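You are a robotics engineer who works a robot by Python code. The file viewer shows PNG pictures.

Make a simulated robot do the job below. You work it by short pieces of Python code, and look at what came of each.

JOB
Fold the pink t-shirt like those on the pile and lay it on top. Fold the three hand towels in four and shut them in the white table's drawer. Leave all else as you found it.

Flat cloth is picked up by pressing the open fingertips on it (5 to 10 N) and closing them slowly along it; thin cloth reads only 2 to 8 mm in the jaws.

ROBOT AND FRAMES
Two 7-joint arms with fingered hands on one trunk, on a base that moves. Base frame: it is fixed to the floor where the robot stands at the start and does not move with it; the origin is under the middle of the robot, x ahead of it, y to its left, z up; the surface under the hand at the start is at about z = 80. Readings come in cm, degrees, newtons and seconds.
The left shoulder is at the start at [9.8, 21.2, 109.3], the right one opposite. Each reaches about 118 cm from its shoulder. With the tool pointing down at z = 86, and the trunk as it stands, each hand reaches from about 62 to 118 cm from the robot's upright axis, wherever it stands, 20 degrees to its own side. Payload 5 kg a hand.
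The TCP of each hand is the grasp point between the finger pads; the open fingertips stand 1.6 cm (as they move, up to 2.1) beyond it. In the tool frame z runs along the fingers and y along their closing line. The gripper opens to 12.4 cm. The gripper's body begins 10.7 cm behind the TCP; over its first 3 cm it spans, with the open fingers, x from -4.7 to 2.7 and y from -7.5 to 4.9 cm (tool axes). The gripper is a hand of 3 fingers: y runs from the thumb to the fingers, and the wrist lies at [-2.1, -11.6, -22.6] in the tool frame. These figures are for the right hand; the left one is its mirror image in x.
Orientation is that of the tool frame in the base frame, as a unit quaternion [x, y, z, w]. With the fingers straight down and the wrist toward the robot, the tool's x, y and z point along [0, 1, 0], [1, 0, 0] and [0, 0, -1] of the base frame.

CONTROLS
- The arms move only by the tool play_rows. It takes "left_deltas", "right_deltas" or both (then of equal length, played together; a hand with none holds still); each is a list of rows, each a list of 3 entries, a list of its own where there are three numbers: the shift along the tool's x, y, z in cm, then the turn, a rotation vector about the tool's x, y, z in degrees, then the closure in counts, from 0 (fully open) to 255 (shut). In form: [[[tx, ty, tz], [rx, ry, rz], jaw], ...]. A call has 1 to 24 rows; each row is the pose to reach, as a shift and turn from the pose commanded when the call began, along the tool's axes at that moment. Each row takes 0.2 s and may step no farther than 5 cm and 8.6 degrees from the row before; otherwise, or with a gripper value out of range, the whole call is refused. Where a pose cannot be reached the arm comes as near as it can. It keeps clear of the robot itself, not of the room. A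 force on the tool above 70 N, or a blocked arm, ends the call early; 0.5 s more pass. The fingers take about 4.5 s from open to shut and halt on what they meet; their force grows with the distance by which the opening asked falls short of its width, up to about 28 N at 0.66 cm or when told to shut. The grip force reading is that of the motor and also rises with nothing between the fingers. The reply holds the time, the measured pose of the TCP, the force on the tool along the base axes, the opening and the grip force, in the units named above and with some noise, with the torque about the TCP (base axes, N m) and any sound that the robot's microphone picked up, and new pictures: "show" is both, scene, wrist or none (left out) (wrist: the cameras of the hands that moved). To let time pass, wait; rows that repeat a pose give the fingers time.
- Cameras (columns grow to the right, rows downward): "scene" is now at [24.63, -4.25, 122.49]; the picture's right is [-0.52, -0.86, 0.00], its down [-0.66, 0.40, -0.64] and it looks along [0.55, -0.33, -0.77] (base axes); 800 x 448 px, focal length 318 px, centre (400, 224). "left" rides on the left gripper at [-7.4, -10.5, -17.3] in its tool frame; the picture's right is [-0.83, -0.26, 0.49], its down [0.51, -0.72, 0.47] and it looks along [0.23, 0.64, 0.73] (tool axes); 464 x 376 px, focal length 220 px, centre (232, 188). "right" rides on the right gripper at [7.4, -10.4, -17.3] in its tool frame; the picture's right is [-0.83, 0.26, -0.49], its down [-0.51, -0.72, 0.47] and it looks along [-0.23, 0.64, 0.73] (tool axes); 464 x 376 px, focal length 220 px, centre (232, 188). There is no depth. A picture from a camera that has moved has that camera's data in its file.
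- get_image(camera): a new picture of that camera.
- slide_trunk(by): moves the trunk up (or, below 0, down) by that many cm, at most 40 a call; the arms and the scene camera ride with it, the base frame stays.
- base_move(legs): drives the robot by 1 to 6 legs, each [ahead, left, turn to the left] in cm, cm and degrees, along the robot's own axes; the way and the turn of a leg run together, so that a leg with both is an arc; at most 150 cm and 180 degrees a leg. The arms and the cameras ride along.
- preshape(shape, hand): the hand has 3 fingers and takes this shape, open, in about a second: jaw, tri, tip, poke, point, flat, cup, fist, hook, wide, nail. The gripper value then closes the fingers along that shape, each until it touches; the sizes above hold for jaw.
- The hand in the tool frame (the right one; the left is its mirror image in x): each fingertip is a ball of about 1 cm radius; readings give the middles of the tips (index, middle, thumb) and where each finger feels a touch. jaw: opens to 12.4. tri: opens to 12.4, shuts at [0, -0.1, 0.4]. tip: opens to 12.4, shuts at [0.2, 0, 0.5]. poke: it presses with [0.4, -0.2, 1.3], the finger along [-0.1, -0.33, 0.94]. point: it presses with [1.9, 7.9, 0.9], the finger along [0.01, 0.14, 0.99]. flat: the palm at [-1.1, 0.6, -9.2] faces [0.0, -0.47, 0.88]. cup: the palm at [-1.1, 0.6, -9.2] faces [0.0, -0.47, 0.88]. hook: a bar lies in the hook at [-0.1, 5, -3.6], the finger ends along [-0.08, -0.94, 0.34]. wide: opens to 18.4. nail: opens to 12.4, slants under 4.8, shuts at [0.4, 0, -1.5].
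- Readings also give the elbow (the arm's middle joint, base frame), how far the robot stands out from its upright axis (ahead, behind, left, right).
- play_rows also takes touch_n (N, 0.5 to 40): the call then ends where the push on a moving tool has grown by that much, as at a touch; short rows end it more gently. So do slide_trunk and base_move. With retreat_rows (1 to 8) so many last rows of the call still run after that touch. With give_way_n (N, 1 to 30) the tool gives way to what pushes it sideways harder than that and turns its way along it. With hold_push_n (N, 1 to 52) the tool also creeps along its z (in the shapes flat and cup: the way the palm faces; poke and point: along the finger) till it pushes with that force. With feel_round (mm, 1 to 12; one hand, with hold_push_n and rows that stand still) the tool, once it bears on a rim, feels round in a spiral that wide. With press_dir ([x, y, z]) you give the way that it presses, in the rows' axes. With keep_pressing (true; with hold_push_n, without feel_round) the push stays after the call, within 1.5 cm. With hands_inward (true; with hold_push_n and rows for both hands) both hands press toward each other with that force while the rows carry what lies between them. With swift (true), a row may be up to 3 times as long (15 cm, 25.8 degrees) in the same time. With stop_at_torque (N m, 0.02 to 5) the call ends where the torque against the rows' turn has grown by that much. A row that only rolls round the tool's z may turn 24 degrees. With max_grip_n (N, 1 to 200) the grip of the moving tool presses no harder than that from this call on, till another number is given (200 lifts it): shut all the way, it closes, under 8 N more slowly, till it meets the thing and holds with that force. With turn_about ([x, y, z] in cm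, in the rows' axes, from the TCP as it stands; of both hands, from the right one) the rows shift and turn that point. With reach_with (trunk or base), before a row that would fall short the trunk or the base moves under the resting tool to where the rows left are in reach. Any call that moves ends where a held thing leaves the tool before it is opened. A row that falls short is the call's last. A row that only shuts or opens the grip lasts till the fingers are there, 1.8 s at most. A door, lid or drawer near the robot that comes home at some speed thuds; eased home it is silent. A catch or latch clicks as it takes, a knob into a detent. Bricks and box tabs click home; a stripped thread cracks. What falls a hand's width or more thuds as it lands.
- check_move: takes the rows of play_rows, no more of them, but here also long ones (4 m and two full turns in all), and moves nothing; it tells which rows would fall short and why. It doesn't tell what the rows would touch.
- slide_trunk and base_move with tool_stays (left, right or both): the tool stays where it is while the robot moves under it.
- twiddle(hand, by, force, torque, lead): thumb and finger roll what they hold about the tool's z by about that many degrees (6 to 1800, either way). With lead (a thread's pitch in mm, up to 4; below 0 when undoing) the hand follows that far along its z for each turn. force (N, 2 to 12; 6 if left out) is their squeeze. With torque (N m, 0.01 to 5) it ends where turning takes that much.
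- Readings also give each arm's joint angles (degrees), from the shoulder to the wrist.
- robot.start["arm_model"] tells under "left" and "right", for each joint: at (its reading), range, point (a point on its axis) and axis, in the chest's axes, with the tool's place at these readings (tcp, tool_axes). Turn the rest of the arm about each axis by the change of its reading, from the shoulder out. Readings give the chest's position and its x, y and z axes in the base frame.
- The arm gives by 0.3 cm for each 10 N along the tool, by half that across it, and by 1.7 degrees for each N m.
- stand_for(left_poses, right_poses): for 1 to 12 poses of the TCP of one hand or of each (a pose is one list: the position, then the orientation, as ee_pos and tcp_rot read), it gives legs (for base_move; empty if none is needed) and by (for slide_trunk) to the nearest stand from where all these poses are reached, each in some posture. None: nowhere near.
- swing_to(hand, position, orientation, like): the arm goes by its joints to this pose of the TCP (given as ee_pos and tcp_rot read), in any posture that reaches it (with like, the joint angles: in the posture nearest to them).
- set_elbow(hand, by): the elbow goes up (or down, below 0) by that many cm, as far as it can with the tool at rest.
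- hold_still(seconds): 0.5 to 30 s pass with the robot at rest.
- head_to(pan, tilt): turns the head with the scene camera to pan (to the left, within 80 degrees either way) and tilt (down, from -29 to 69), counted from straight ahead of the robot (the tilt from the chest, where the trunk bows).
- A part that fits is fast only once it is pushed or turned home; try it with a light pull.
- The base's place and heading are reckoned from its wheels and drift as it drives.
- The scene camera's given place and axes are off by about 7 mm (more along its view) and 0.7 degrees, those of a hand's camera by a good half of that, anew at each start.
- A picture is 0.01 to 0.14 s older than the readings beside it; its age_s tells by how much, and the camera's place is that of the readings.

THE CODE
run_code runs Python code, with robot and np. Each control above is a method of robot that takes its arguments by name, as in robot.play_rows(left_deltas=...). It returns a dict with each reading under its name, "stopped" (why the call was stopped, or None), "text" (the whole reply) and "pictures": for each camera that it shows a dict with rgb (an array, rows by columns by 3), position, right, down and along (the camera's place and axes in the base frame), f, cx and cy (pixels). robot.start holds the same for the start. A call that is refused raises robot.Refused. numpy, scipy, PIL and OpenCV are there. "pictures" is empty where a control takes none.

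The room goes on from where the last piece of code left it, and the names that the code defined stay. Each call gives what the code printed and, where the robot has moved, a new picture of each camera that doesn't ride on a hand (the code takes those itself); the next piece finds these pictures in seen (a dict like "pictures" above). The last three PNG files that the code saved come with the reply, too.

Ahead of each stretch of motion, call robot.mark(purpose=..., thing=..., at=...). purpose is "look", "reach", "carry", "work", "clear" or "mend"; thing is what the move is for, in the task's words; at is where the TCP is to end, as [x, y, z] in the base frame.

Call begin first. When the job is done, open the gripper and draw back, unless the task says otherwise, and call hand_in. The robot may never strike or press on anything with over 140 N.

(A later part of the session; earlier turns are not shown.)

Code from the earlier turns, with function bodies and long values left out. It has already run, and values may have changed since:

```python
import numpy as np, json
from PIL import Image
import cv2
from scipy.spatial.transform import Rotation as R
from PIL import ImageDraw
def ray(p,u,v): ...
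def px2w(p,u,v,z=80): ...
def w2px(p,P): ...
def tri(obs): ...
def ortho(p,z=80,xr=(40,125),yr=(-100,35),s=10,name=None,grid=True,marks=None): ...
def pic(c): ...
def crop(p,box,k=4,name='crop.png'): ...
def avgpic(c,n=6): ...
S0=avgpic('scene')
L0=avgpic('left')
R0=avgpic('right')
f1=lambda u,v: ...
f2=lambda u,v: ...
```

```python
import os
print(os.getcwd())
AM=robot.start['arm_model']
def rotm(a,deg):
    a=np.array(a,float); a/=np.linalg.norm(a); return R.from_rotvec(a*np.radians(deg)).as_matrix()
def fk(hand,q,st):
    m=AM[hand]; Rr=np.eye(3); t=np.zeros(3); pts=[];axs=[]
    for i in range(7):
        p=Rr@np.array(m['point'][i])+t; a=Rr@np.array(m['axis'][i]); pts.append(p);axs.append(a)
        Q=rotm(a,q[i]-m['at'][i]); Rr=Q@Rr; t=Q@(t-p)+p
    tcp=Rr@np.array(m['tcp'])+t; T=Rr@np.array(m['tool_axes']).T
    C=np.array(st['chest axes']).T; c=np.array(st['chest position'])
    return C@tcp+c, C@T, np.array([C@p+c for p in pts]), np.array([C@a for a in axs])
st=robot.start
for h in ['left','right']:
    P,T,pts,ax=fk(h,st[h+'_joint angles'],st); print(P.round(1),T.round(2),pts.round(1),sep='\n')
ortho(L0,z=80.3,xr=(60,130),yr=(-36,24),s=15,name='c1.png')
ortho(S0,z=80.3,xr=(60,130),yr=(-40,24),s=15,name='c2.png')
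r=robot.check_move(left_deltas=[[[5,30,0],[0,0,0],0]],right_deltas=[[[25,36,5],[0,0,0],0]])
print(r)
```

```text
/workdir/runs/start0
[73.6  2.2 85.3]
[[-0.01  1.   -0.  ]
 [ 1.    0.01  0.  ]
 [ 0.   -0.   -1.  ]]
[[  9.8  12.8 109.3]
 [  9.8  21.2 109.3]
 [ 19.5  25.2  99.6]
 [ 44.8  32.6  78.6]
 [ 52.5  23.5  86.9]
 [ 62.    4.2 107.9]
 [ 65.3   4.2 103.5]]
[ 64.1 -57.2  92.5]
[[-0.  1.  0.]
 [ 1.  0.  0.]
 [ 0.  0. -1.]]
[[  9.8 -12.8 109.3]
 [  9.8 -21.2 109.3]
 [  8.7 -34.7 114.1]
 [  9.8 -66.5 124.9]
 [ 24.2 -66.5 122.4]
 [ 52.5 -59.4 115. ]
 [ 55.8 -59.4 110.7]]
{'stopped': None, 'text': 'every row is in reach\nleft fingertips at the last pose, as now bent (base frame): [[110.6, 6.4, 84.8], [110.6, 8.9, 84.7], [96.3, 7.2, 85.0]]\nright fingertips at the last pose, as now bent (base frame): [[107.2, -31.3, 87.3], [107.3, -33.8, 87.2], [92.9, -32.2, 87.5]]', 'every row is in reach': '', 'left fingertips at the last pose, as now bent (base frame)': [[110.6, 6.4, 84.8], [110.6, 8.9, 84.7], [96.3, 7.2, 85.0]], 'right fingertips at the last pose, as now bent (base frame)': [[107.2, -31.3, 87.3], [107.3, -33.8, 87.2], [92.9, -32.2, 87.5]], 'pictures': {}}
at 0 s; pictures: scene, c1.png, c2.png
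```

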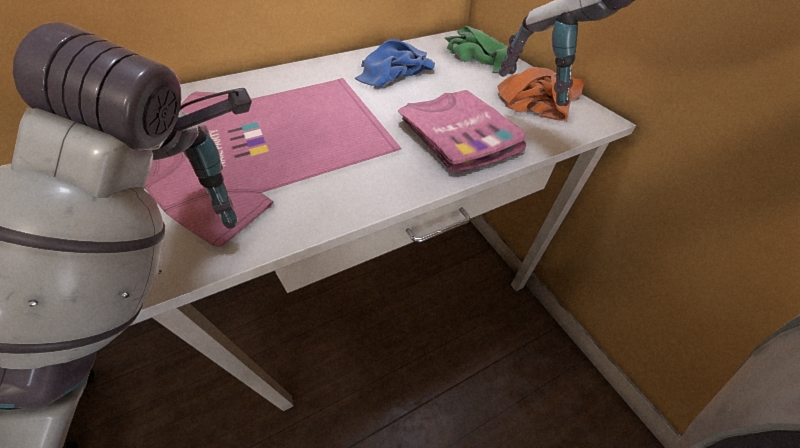

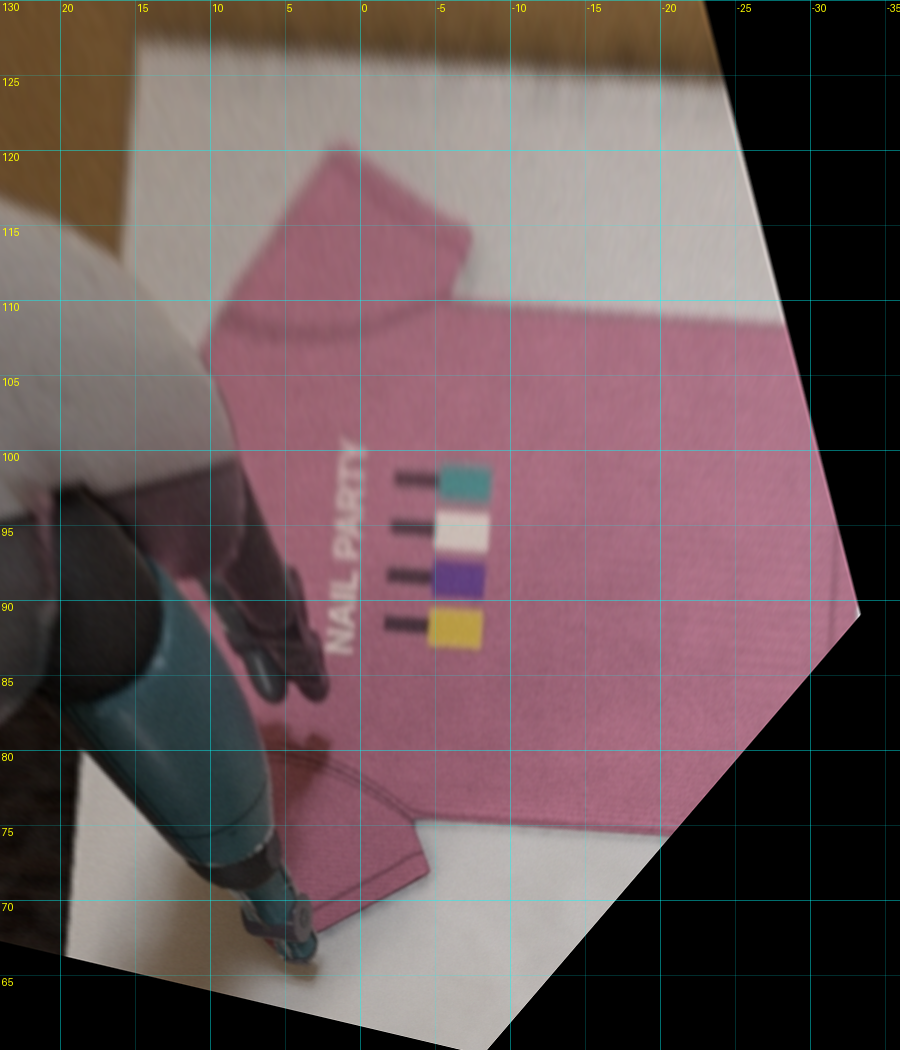

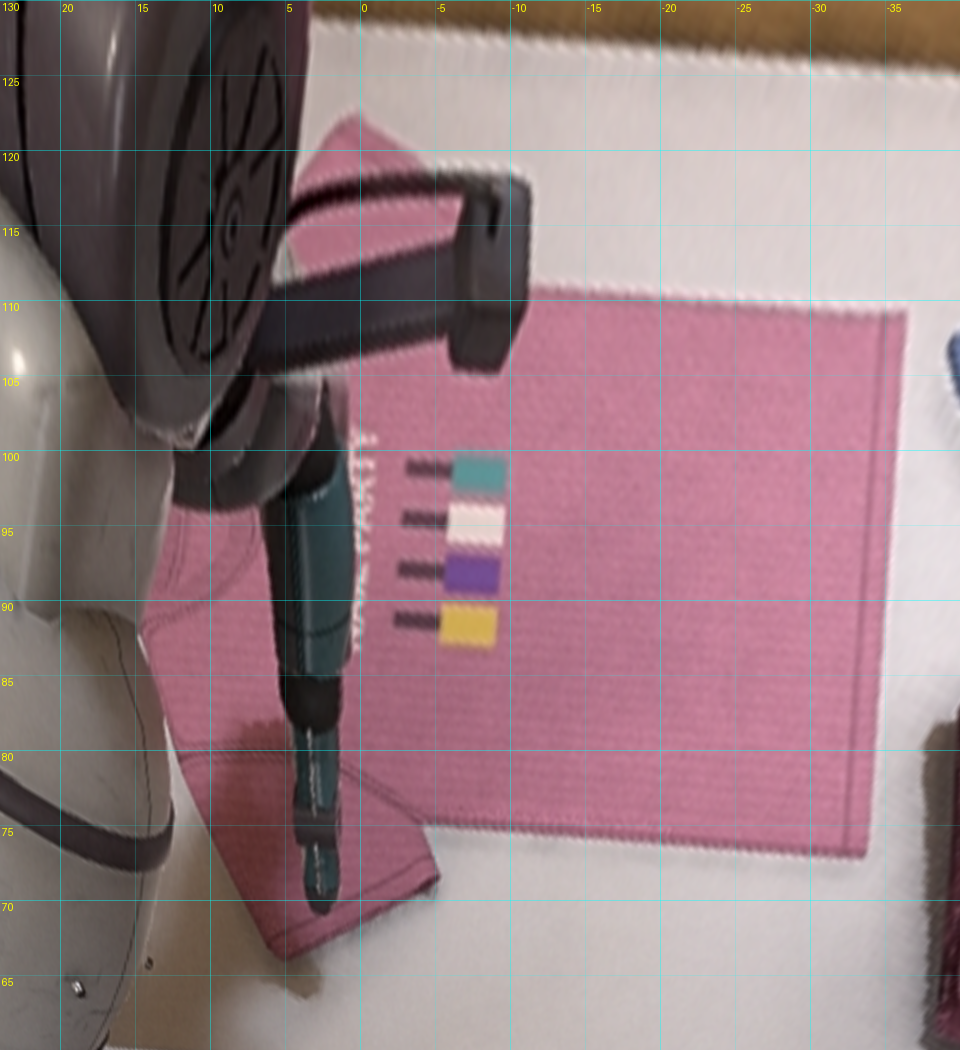

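```python
from scipy.optimize import least_squares
R0m=np.array([[0,1,0],[1,0,0],[0,0,-1.]])
def ori(yaw=0,pitch=0,roll=0):
    # yaw about base z (0: wrist toward robot); pitch>0: fingers point forward (toward tool y); roll about tool y
    return rotm([0,0,1],yaw)@R0m@rotm([1,0,0],-pitch)@rotm([0,1,0],roll)
def quat(M): return R.from_matrix(M).as_quat()
def pose7(P,M): return [float(x) for x in list(P)+list(quat(M))]
def ik(hand,P,M,st,q0=None,w=0.01):
    m=AM[hand]; lo=np.array(m['range'])[:,0]+2; hi=np.array(m['range'])[:,1]-2
    q0=np.clip(np.array(q0 if q0 is not None else st[hand+'_joint angles'],float),lo+.1,hi-.1)
    def f(q):
        p,T,_,_=fk(hand,q,st)
        return np.r_[p-P, np.degrees(R.from_matrix(T@M.T).as_rotvec())*0.5, w*(q-q0)]
    s=least_squares(f,q0,bounds=(lo,hi))
    p,T,pts,_=fk(hand,s.x,st)
    return s.x,np.linalg.norm(f(s.x)[:6]),pts
print(ori(0,30).round(2))
def stz(dz,dx=0,dy=0):
    s=dict(robot.start); s['chest position']=np.array(robot.start['chest position'])+[dx,dy,dz]; return s
for dz,dx in [(0,0),(15,0),(15,8),(25,10)]:
    print('dz,dx',dz,dx)
    for h,P in [('left',(85,11,81.5)),('left',(103,10,100)),('left',(104,10,81.5)),('left',(75,10,120)),('right',(82,-32,81.5)),('right',(100,-33,100)),('right',(101,-33,81.5)),('right',(61,-47,86))]:
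        q,e,pts=ik(h,np.array(P),ori(-4),stz(dz,dx)); print(h,P,q.round(0),round(e,2),pts[3].round(0))
print(robot.stand_for(left_poses=[pose7(p,ori(-4)) for p in [(85,11,81.5),(103,10,100),(104,10,81.5),(75,10,120)]],right_poses=[pose7(p,ori(-4)) for p in [(82,-32,81.5),(100,-33,100),(101,-33,81.5),(61,-47,86)]]))
```

```text
[[ 0.    0.87  0.5 ]
 [ 1.    0.    0.  ]
 [ 0.    0.5  -0.87]]
dz,dx 0 0
left (85, 11, 81.5) [ 82.  22. -32. 100.  26. -95.  31.] 0.01 [44. 37. 80.]
left (103, 10, 100) [111.  10. -31.  60.  28. -89.  18.] 0.03 [ 56.  27. 100.]
left (104, 10, 81.5) [ 99.  11. -34.  60.  25. -77.  19.] 0.03 [53. 28. 90.]
left (75, 10, 120) [ 127.   31.  -47.  102.   63. -113.   50.] 0.03 [ 52.  43. 113.]
right (82, -32, 81.5) [-14. 139.  23. 105.  66. -30.  80.] 0.05 [ 40. -51. 131.]
right (100, -33, 100) [-23. 145.  48.  67. 103. -47.  33.] 0.07 [ 46. -46. 128.]
right (101, -33, 81.5) [-37. 145.  48.  67.  92. -36.  42.] 0.07 [ 49. -46. 119.]
right (61, -47, 86) [ 48. 103. -21. 126.  67. -48.  50.] 0.02 [ 11. -68. 119.]
dz,dx 15 0
left (85, 11, 81.5) [ 73.  23. -36.  95.  21. -80.  32.] 0.01 [39. 38. 90.]
left (103, 10, 100) [100.  11. -33.  63.  26. -81.  20.] 0.03 [ 54.  29. 106.]
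left (104, 10, 81.5) [ 92.  10. -36.  53.  23. -64.  19.] 0.04 [ 51.  27. 100.]
left (75, 10, 120) [ 106.   30.  -40.  112.   49. -113.   48.] 0.02 [ 51.  43. 112.]
right (82, -32, 81.5) [ 75.  50. -44. 100.  37. -68.  42.] 0.03 [ 32. -56. 100.]
right (100, -33, 100) [-32. 145.  44.  70.  95. -36.  42.] 0.06 [ 48. -47. 137.]
right (101, -33, 81.5) [-54. 145.  59.  61.  78. -33.  46.] 0.11 [ 51. -46. 123.]
right (61, -47, 86) [ 42.  91. -28. 123.  47. -45.  56.] 0.04 [ 13. -69. 123.]
dz,dx 15 8
left (85, 11, 81.5) [ 66.  27. -36. 108.  20. -85.  36.] 0.01 [42. 41. 88.]
left (103, 10, 100) [ 92.  16. -33.  82.  26. -89.  25.] 0.01 [ 58.  33. 101.]
left (104, 10, 81.5) [ 83.  16. -37.  74.  22. -72.  26.] 0.02 [54. 32. 95.]
left (75, 10, 120) [ 110.   37.  -45.  123.   59. -113.   60.] 0.03 [ 57.  48. 116.]
right (82, -32, 81.5) [ 66.  56. -40. 112.  35. -70.  48.] 0.03 [ 35. -59. 101.]
right (100, -33, 100) [-19. 145.  27.  87.  90. -28.  56.] 0.03 [ 52. -47. 145.]
right (101, -33, 81.5) [ 86.  41. -49.  79.  40. -63.  33.] 0.03 [ 48. -51. 102.]
right (61, -47, 86) [ 54. 102. -50. 131.  36. -37.  71.] 0.06 [ 18. -69. 132.]
dz,dx 25 10
left (85, 11, 81.5) [ 60.  28. -39. 104.  15. -75.  39.] 0.01 [40. 42. 96.]
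left (103, 10, 100) [ 84.  18. -35.  84.  24. -83.  27.] 0.01 [ 56.  34. 106.]
left (104, 10, 81.5) [ 78.  16. -39.  71.  20. -64.  28.] 0.02 [ 53.  32. 101.]
left (75, 10, 120) [  95.   36.  -41.  130.   48. -113.   58.] 0.02 [ 55.  47. 116.]
right (82, -32, 81.5) [ 57.  53. -39. 108.  27. -63.  48.] 0.03 [ 33. -58. 107.]
right (100, -33, 100) [-26. 145.  26.  89.  72. -24.  74.] 0.05 [ 57. -47. 151.]
right (101, -33, 81.5) [ 79.  39. -48.  76.  35. -56.  34.] 0.03 [ 48. -50. 108.]
right (61, -47, 86) [ 43.  96. -50. 127.  17. -36.  82.] 0.09 [ 22. -69. 136.]
{'stopped': None, 'text': 'legs: [[15.0, 0.0, 0.0]]\nby: 0.0', 'legs': [[15.0, 0.0, 0.0]], 'by': 0.0, 'pictures': {}}
at 0 s; pictures: scene
```

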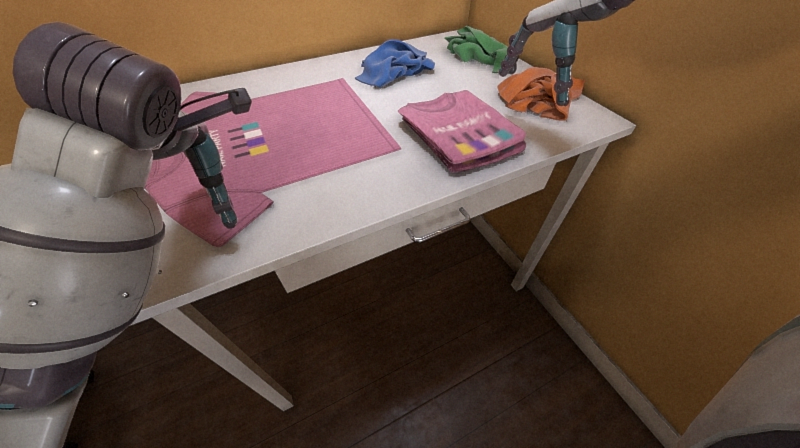

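```python
ST=dict(robot.start)
def upd(r):
    for k,v in r.items():
        if k not in('pictures',): ST[k]=v
    return r
def show(r=None):
    r=r or ST
    if r.get('stopped'): print('STOPPED:',r['stopped'])
    for h in ['left','right']:
        print(h,ST[h+'_ee_pos'],'F',ST[h+'_contact_force'],'w',ST[h+'_width'],'g',ST[h+'_finger_force'],'q',ST[h+'_joint angles'],'el',ST[h+'_elbow'])
robot.mark(purpose='reach',thing='pink t-shirt',at=[85,11,85])
r=upd(robot.slide_trunk(by=18,tool_stays='both')); print(r['text'])
robot.mark(purpose='look',thing='pink t-shirt',at=ST['left_ee_pos'])
r=upd(robot.head_to(pan=-12,tilt=50)); print(r['text'])
```

```text
t: 3.3
left_ee_pos: [73.49, 2.11, 85.11]
left_tcp_rot: [0.705, 0.709, 0.0, -0.003]
left_contact_force: [0.1, 0.5, -0.1]
left_torque: [-0.09, 0.0, -0.04]
left_width: 12.36
left_finger_force: 0.1
left_shape: jaw
left_fingertips: [[-0.94, 7.13, 0.43], [1.64, 7.11, 0.5], [-0.04, -7.22, 0.17]]
left_joint angles: [60.6, 20.4, -44.2, 106.1, 13.6, -91.2, 46.5]
left_elbow: [35.4, 35.5, 91.3]
right_ee_pos: [64.12, -57.27, 92.46]
right_tcp_rot: [0.707, 0.708, 0.002, 0.002]
right_contact_force: [0.0, 0.2, 0.0]
right_torque: [-0.05, -0.01, -0.02]
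right_width: 12.36
right_finger_force: 0.1
right_shape: jaw
right_fingertips: [[0.86, 7.15, 0.45], [-1.6, 7.22, 0.49], [0.0, -7.24, 0.26]]
right_joint angles: [29.8, 87.9, -18.0, 106.4, 69.0, -43.3, 25.2]
right_elbow: [10.1, -68.9, 124.21]
trunk travel left (down, up): [-46.2, 10.2]
robot x, y, heading: [0.1, 0.14, 0.2]
stands out: [83.0, 26.0, 44.0, 76.0]
chest position: [4.67, 0.0, 127.63]
chest axes: [[0.9089, 0.0, -0.4171], [0.0, 1.0, 0.0], [0.4171, 0.0, 0.9089]]
head pan, tilt: [-31.2, 50.1]
t: 4.5
left_ee_pos: [73.51, 2.12, 85.19]
left_tcp_rot: [0.705, 0.709, 0.001, -0.002]
left_contact_force: [-0.1, 0.1, 0.1]
left_torque: [-0.01, -0.01, -0.01]
left_width: 12.36
left_finger_force: 0.1
left_shape: jaw
left_fingertips: [[-0.94, 7.13, 0.43], [1.64, 7.11, 0.5], [-0.04, -7.22, 0.17]]
left_joint angles: [60.7, 20.4, -44.2, 106.1, 13.6, -91.2, 46.5]
left_elbow: [35.4, 35.5, 91.3]
right_ee_pos: [64.12, -57.28, 92.53]
right_tcp_rot: [0.707, 0.708, 0.002, 0.002]
right_contact_force: [-0.1, 0.3, 0.1]
right_torque: [-0.06, -0.01, -0.03]
right_width: 12.36
right_finger_force: 0.0
right_shape: jaw
right_fingertips: [[0.86, 7.15, 0.45], [-1.6, 7.22, 0.49], [0.0, -7.24, 0.26]]
right_joint angles: [29.8, 87.9, -17.9, 106.4, 69.0, -43.3, 25.2]
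right_elbow: [10.11, -68.93, 124.31]
trunk travel left (down, up): [-46.2, 10.2]
robot x, y, heading: [0.1, 0.14, 0.2]
stands out: [83.0, 26.0, 44.0, 76.0]
chest position: [4.66, 0.0, 127.64]
chest axes: [[0.9089, 0.0, -0.417], [0.0, 1.0, 0.0], [0.417, 0.0, 0.9089]]
head pan, tilt: [-11.9, 50.1]
at 5 s; pictures: scene
```

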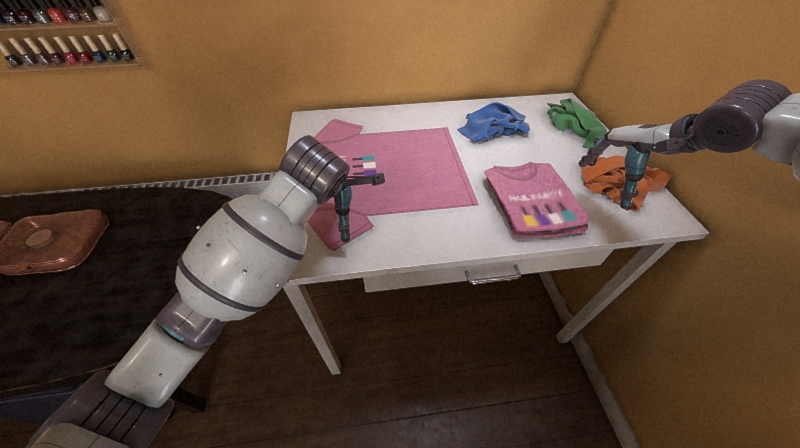

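```python
S1=avgpic('scene'); print({k:v for k,v in S1.items() if k!='rgb'})
ortho(S1,z=80,xr=(10,135),yr=(-100,90),s=7,name='c1.png')
crop(S1,(0,150,400,448),3,'c2.png'); crop(S1,(340,215,720,350),4,'c3.png')
print(px2w(S1,205,410,0),px2w(S1,337,373,0),px2w(S1,562,342,0),px2w(S1,635,440,0))
```

```text
{'position': array([ 20.44,  -1.69, 141.36]), 'right': array([-0.2064, -0.9785,  0.    ]), 'down': array([-0.7505,  0.1583, -0.6416]), 'along': array([ 0.6278, -0.1324, -0.7671]), 'f': 317.7, 'cx': 400.0, 'cy': 224.0, 'age_s': 0.051}
[59.41897913 67.69151332  0.        ] [62.36428457 16.29473649  0.        ] [ 54.71881134 -82.19159927   0.        ] [ 16.31340599 -89.62766609   0.        ]
at 5 s; pictures: c1.png, c2.png, c3.png
```

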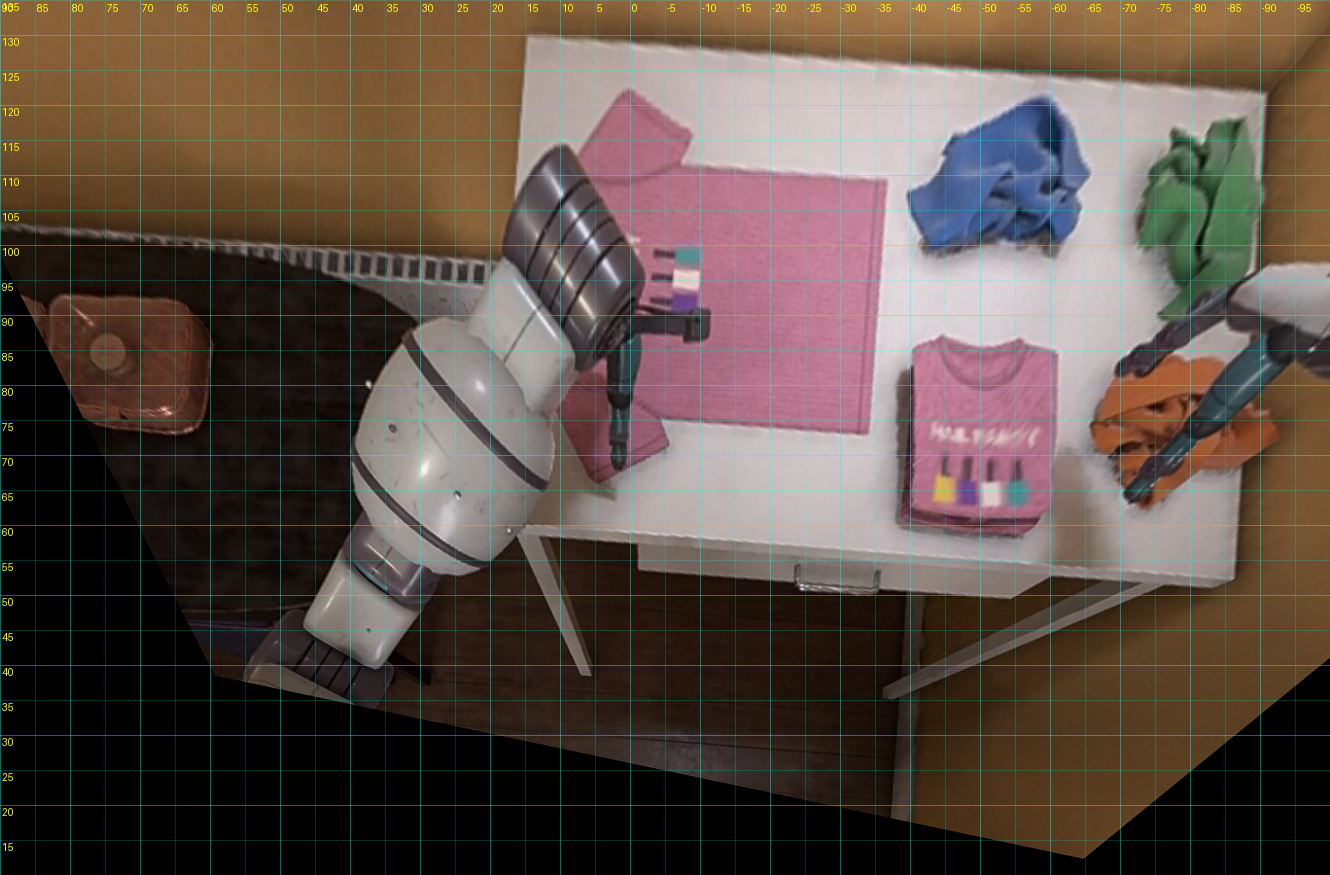

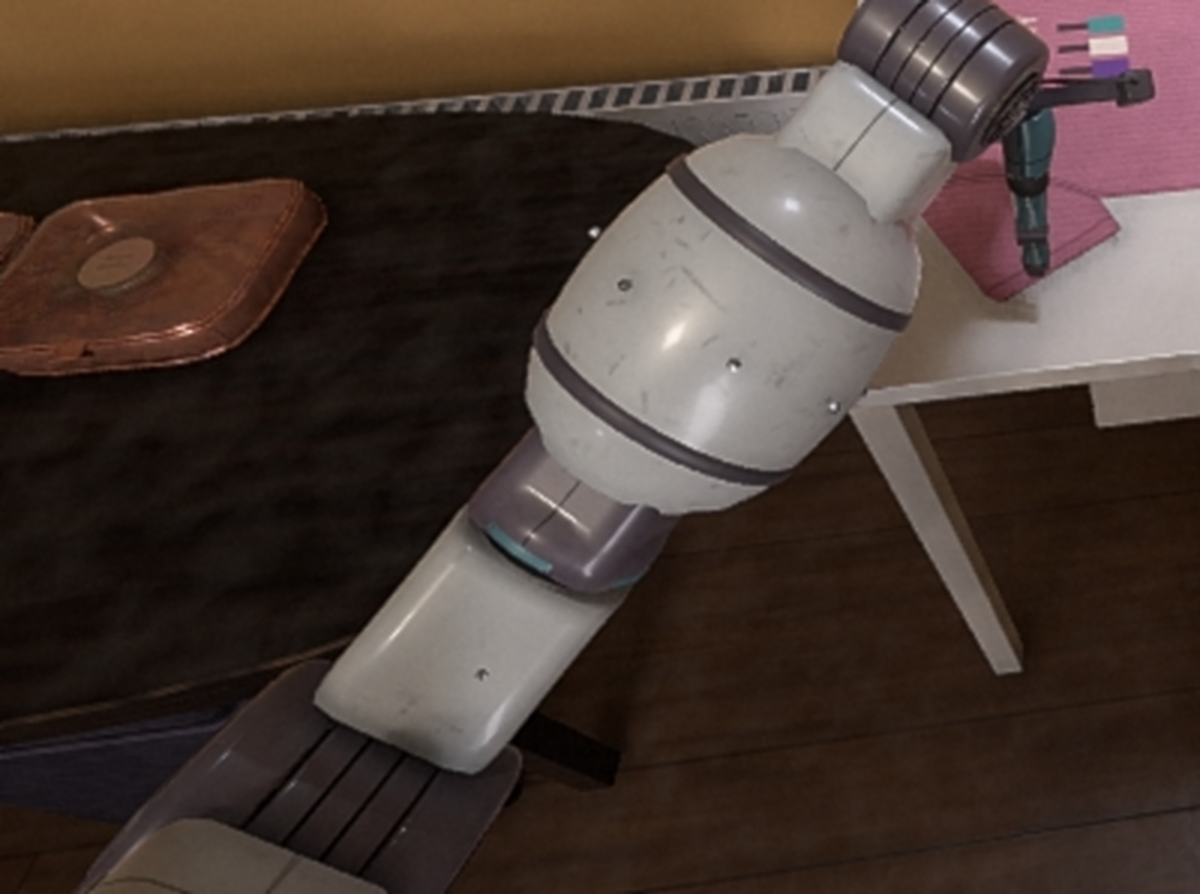

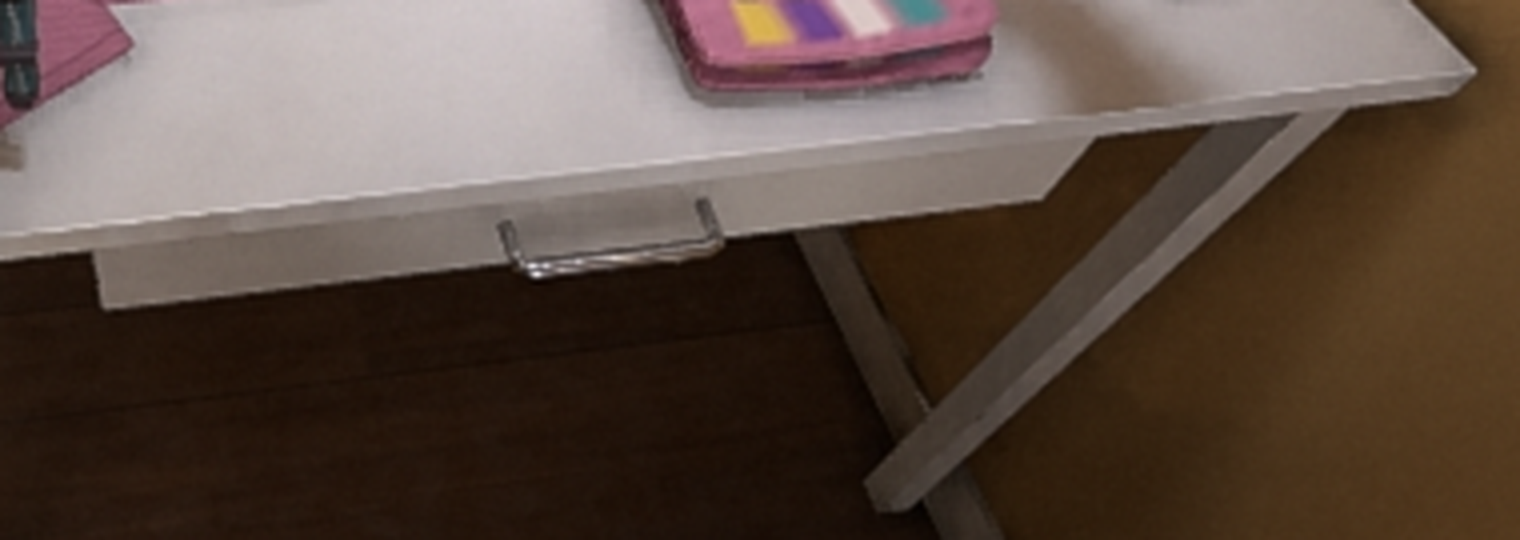

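```python
robot.mark(purpose='reach',thing='pink t-shirt',at=[89.5,-3,85])
r=upd(robot.base_move(legs=[[16,-5,0]])); show(r); print(ST['robot x, y, heading'],ST['stands out'],ST['chest position'])
S2=avgpic('scene');L2=avgpic('left');R2=avgpic('right')
ortho(S2,z=80.3,xr=(55,130),yr=(-65,24),s=13,name='c1.png')
ortho(L2,z=80.3,xr=(55,130),yr=(-65,24),s=13,name='c2.png')
Image.fromarray(R2['rgb']).resize((928,752),Image.LANCZOS).save('c3.png')
```

```text
left [89.26, -2.76, 85.34] F [0.0, 0.2, 0.2] w 12.36 g 0.0 q [60.7, 20.5, -44.1, 106.2, 13.7, -91.2, 46.5] el [51.2, 30.61, 91.39]
right [79.89, -62.19, 92.6] F [-0.1, 0.0, 0.0] w 12.36 g 0.0 q [29.8, 87.9, -17.9, 106.4, 69.0, -43.3, 25.2] el [26.0, -73.9, 124.31]
[15.89, -4.6, -0.0] [83.0, 26.0, 44.0, 76.0] [20.34, -4.94, 127.64]
at 7 s; pictures: scene, c1.png, c2.png, c3.png
```

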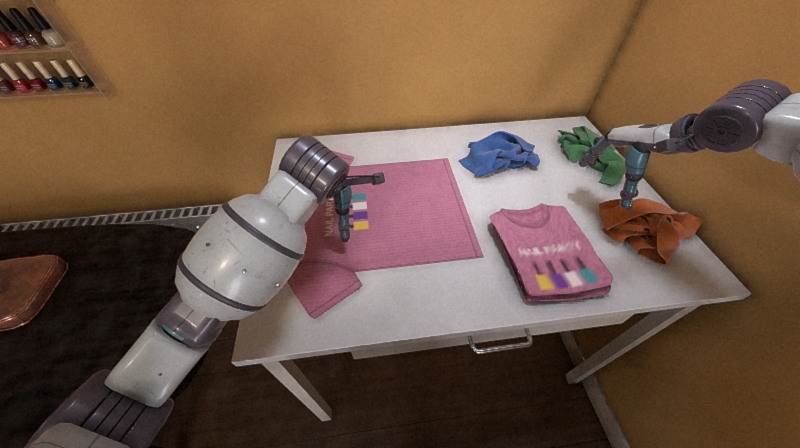

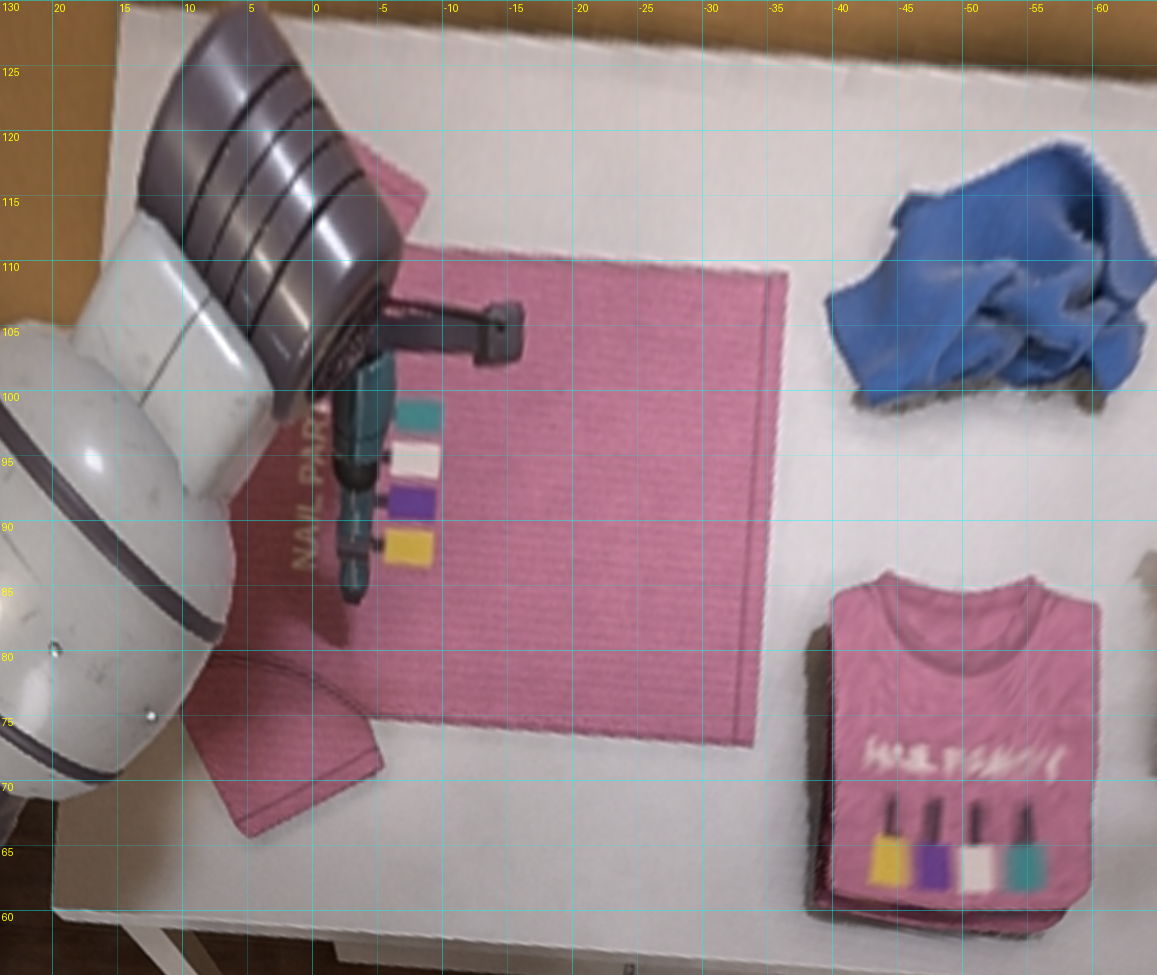

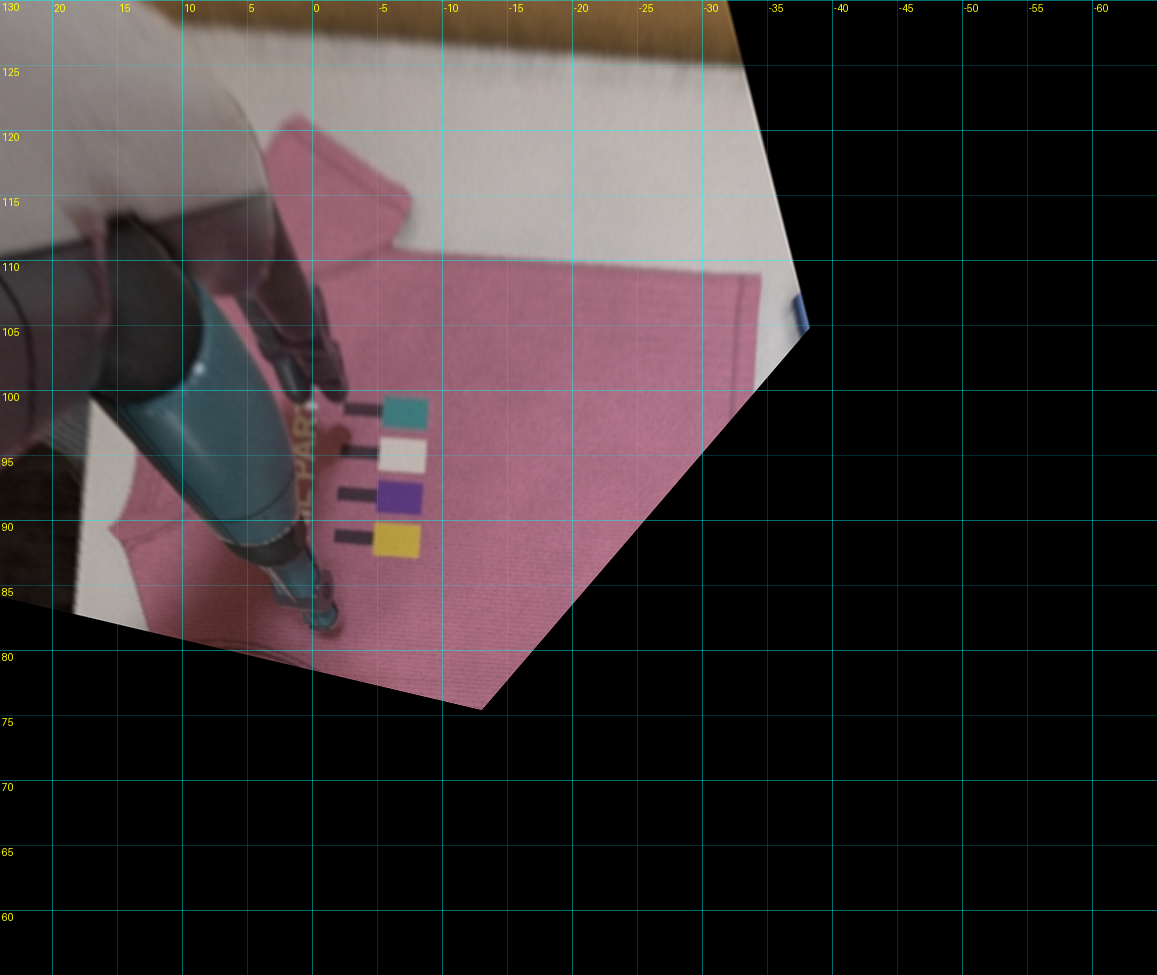

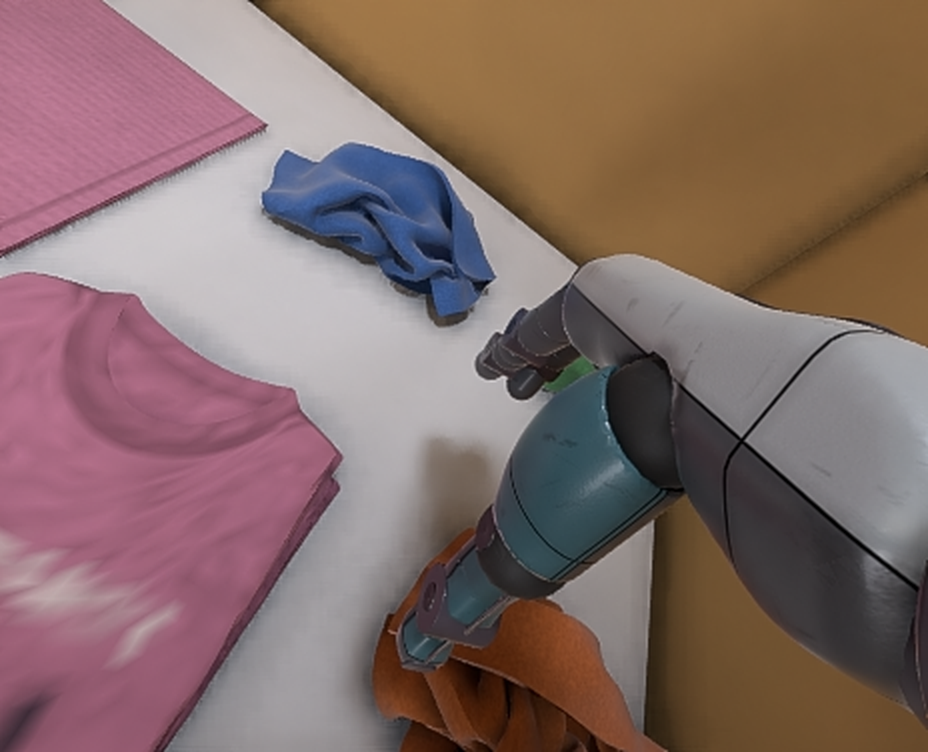

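```python
from scipy.spatial.transform import Slerp
from scipy.ndimage import gaussian_filter1d
JAW={'left':0,'right':0}
def cur(h): return np.array(ST[h+'_ee_pos'],float), R.from_quat(ST[h+'_tcp_rot']).as_matrix()
def w2j(w): return float(np.clip(255*(1-w/12.4),0,255))
def plan(L=None,Rr=None,step=3.5,ang=7.0,smooth=2.0,ease=True,nmin=1,jstep=14):
    """L,Rr: lists of (P,M,jaw) waypoints of equal length; None entries keep the previous value"""
    W={}
    for h,w in (('left',L),('right',Rr)):
        if w is None: continue
        P,M=cur(h); j=JAW[h]; lst=[(P,M,j)]
        for x in w:
            x=list(x)+[None]*(3-len(x))
            if x[0] is not None: P=np.array(x[0],float)
            if x[1] is not None: M=x[1]
            if x[2] is not None: j=x[2]
            lst.append((P,M,j))
        W[h]=lst
    n=len(next(iter(W.values())))
    cost=[]
    for i in range(n-1):
        c=1e-3
        for h,l in W.items():
            c=max(c,np.linalg.norm(l[i+1][0]-l[i][0])/step,np.degrees(R.from_matrix(l[i+1][1]@l[i][1].T).magnitude())/ang,abs(l[i+1][2]-l[i][2])/jstep)
        cost.append(c)
    T=np.r_[0,np.cumsum(cost)]; tot=T[-1]
    N=max(nmin,int(np.ceil(tot+(1.0 if ease and tot>3 else 0))))
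    tt=np.linspace(0,tot,400)
    if ease and tot>3:
        v=np.ones(N); v[0]=v[-1]=0.5; ts=np.cumsum(v)/v.sum()*tot
    else: ts=np.linspace(0,tot,N+1)[1:]
    ts=np.minimum(ts,tot)
    out={}
    for h,l in W.items():
        Ps=np.array([x[0] for x in l]); D=np.stack([np.interp(tt,T,Ps[:,k]) for k in range(3)],1)
        if smooth>0 and n>2:
            sg=smooth/step/tot*400; pad=int(4*sg)+2; pad=min(pad,398)
            E=np.r_[2*D[0]-D[pad:0:-1],D,2*D[-1]-D[-2:-pad-2:-1]]
            D=gaussian_filter1d(E,sg,axis=0,mode='nearest')[pad:-pad]
        sl=Slerp(T,R.from_matrix([x[1] for x in l]))
        out[h]=[(np.array([np.interp(t,tt,D[:,k]) for k in range(3)]),sl(t).as_matrix(),float(np.interp(t,T,[x[2] for x in l]))) for t in ts]
        out[h][-1]=l[-1]
    return out
def torows(h,poses):
    P0,M0=cur(h)
    return [[[round(float(x),3) for x in M0.T@(P-P0)],[round(float(x),3) for x in np.degrees(R.from_matrix(M0.T@M).as_rotvec())],int(round(j))] for P,M,j in poses]
def check(pl,maxn=24):
    N=len(next(iter(pl.values()))); idx=np.unique(np.linspace(0,N-1,min(N,maxn)).round().astype(int))
    r=robot.check_move(**{h+'_deltas':torows(h,[p[i] for i in idx]) for h,p in pl.items()})
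    return N,r['text']
def run(pl,**kw):
    N=len(next(iter(pl.values()))); k=int(np.ceil(N/24)); b=np.linspace(0,N,k+1).round().astype(int)
    for i in range(k):
        r=upd(robot.play_rows(**{h+'_deltas':torows(h,p[b[i]:b[i+1]]) for h,p in pl.items()},**kw))
        for h,p in pl.items(): JAW[h]=p[b[i+1]-1][2]
        if r['stopped']: break
    return r
def go(L=None,Rr=None,kw=None,force=False,**k):
    pl=plan(L,Rr,**k); N,t=check(pl)
    if not t.startswith('every row is in reach') and not force:
        raise RuntimeError('NOT MOVED: '+t)
    r=run(pl,**(kw or {})); show(r); return r
def tips(h):
    P,M=cur(h); return np.array([P+M@np.array(t) for t in ST[h+'_fingertips']])
def overlay(p,pts,name,box=None,k=3):
    im=Image.fromarray(p['rgb']); box=box or (0,0,im.width,im.height)
    im=im.crop(box); im=im.resize((im.width*k,im.height*k),Image.LANCZOS); d=ImageDraw.Draw(im)
    uv,zz=w2px(p,np.array(pts))
    for (u,v),z in zip(uv,zz):
        rr=p['f']/z*k; u=(u+.5-box[0])*k; v=(v+.5-box[1])*k; d.ellipse([u-rr,v-rr,u+rr,v+rr],outline=(255,255,0))
    im.save(name)
overlay(S2,np.r_[tips('left'),tips('right')],'c1.png',(300,110,680,260),4)
overlay(L2,tips('left'),'c2.png',(150,130,330,360),4)
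overlay(R2,tips('right'),'c3.png',(150,130,330,360),4)
Y=ori(-4)
pl=plan([((86,6,86),Y,w2j(7)),((84.7,11.0,83.5),Y,w2j(5))],[((81,-38,90),Y,w2j(7)),((81.8,-31.3,83.5),Y,w2j(5))])
print(check(pl))
```

```text
(12, 'every row is in reach\nleft fingertips at the last pose, as now bent (base frame): [[91.8, 9.6, 83.0], [92.0, 12.1, 82.9], [77.6, 11.5, 83.2]]\nright fingertips at the last pose, as now bent (base frame): [[89.0, -30.9, 83.0], [88.9, -33.4, 82.9], [74.7, -30.8, 83.2]]')
at 7 s; pictures: scene, c1.png, c2.png, c3.png
```

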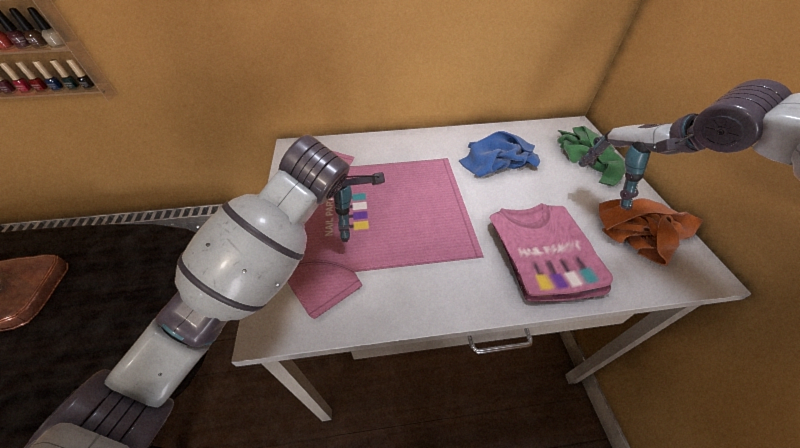

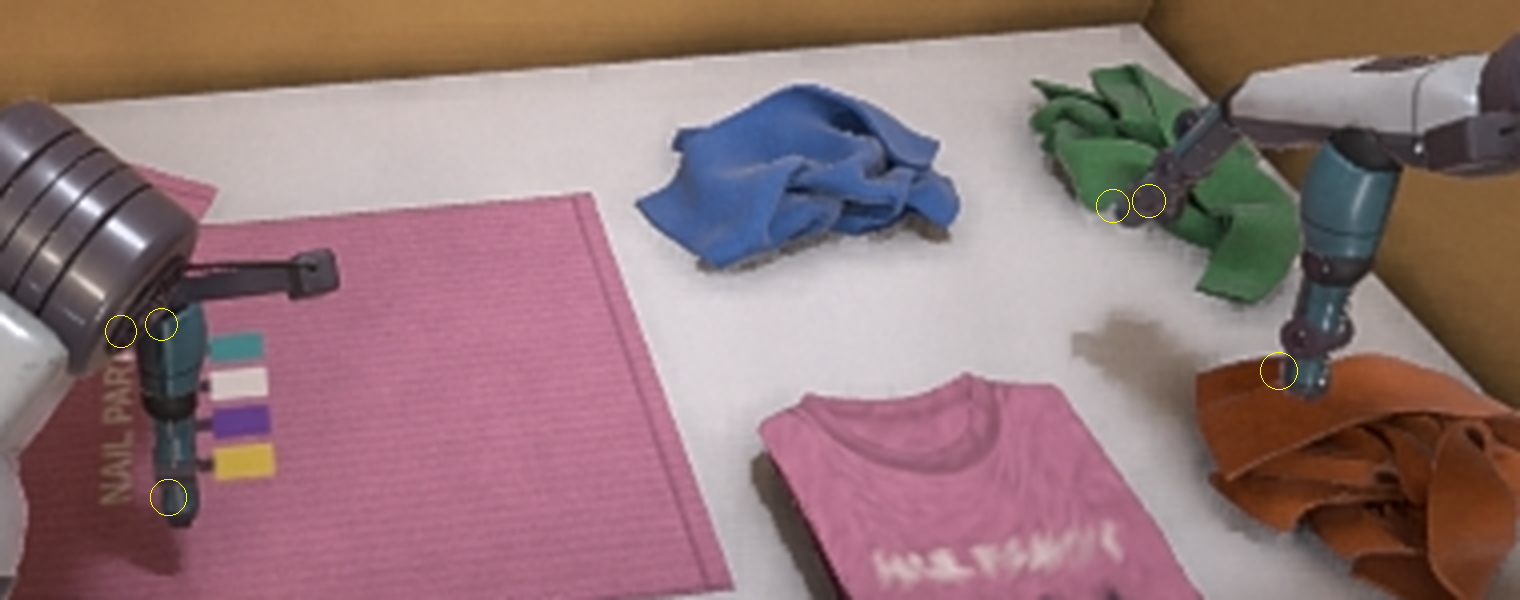

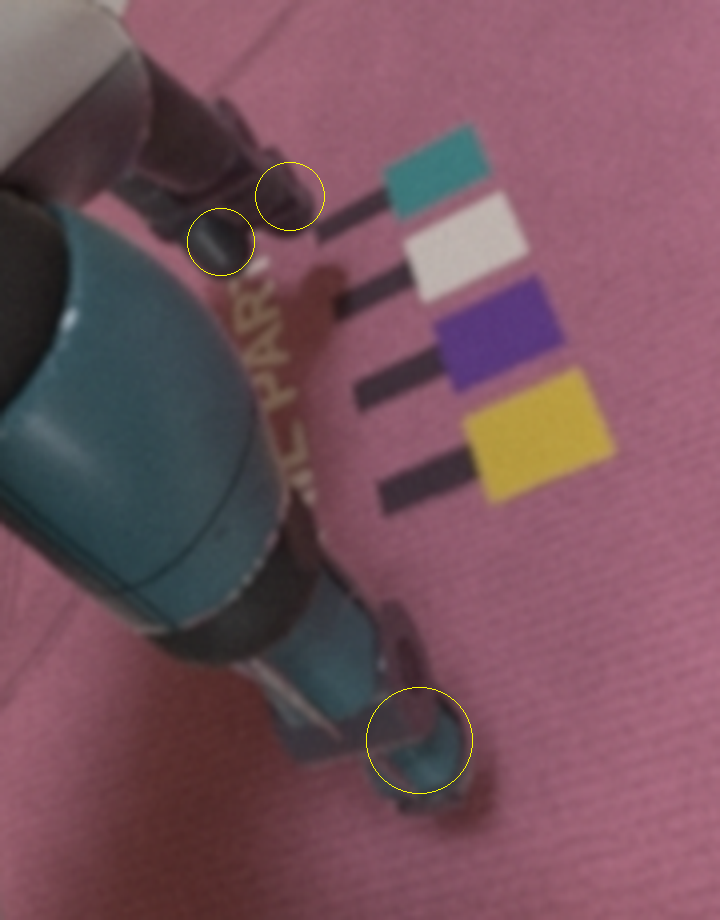

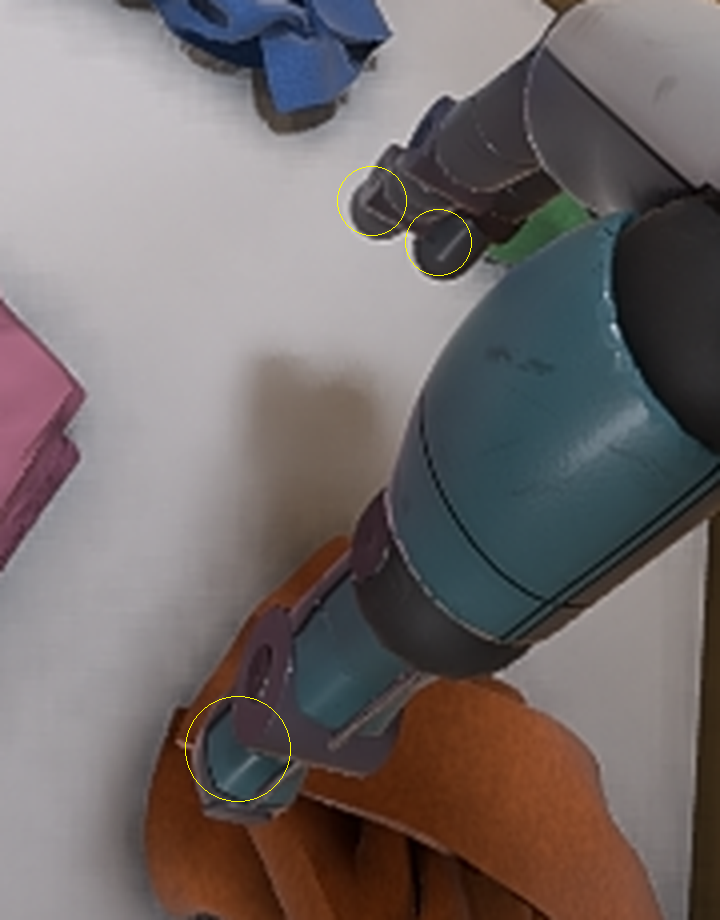

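```python
_pic0=pic
def pic(c):
    p=dict(robot.get_image(camera=c)['pictures'][c])
    if c=='scene': p['cx']=p['cx']+3.3; p['cy']=p['cy']+0.8
    return p
robot.mark(purpose='reach',thing='pink t-shirt',at=[81.8,-31.3,83.5])
r=go([((86,6,86),Y,w2j(7)),((84.7,11.0,83.5),Y,w2j(5))],[((81,-38,90),Y,w2j(7)),((81.8,-31.3,83.5),Y,w2j(5))])
print(ST['left_fingertips'],ST['right_fingertips'])
S3=avgpic('scene',3);L3=avgpic('left',3);R3=avgpic('right',3)
ortho(L3,z=80.3,xr=(65,115),yr=(-15,24),s=15,name='c1.png',marks=tips('left'))
ortho(R3,z=80.3,xr=(65,115),yr=(-45,-6),s=15,name='c2.png',marks=tips('right'))
ortho(S3,z=80.3,xr=(55,130),yr=(-65,24),s=13,name='c3.png')
```

```text
left [84.79, 10.99, 83.41] F [-0.1, 0.3, 0.0] w 4.93 g 0.0 q [51.4, 36.5, -36.2, 115.6, 23.3, -82.6, 40.1] el [42.72, 43.01, 92.51]
right [81.89, -31.36, 83.36] F [0.2, 0.1, -0.2] w 5.15 g 0.0 q [47.4, 50.1, -34.3, 119.5, 27.8, -78.0, 49.0] el [37.49, -61.6, 98.19]
[[-0.86, 3.24, 0.48], [1.51, 3.47, 0.54], [-0.01, -3.31, 0.41]] [[0.76, 3.41, 0.47], [-1.53, 3.49, 0.47], [-0.01, -3.78, 0.36]]
Traceback (most recent call last):
  File "code11", line 11, in <module>
    ortho(L3,z=80.3,xr=(65,115),yr=(-15,24),s=15,name='c1.png',marks=tips('left'))
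    ~~~~~^^^^^^^^^^^^^^^^^^^^^^^^^^^^^^^^^^^^^^^^^^^^^^^^^^^^^^^^^^^^^^^^^^^^^^^^^
  File "code2", line 38, in ortho
    if marks:
       ^^^^^
ValueError: The truth value of an array with more than one element is ambiguous. Use a.any() or a.all()
at 10 s; pictures: scene
```

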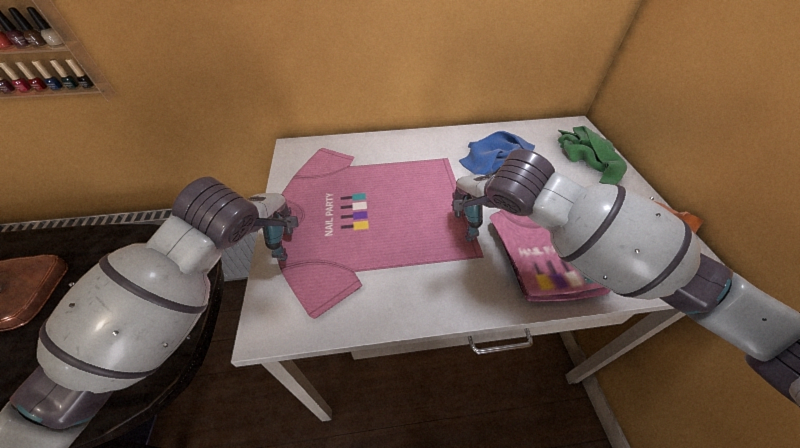

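```python
ortho(L3,z=80.3,xr=(65,115),yr=(-15,24),s=15,name='c1.png',marks=list(tips('left')))
ortho(R3,z=80.3,xr=(65,115),yr=(-45,-6),s=15,name='c2.png',marks=list(tips('right')))
ortho(S3,z=80.3,xr=(55,130),yr=(-65,24),s=13,name='c3.png',marks=list(tips('left'))+list(tips('right')))
```

```text
at 10 s; pictures: c1.png, c2.png, c3.png
```

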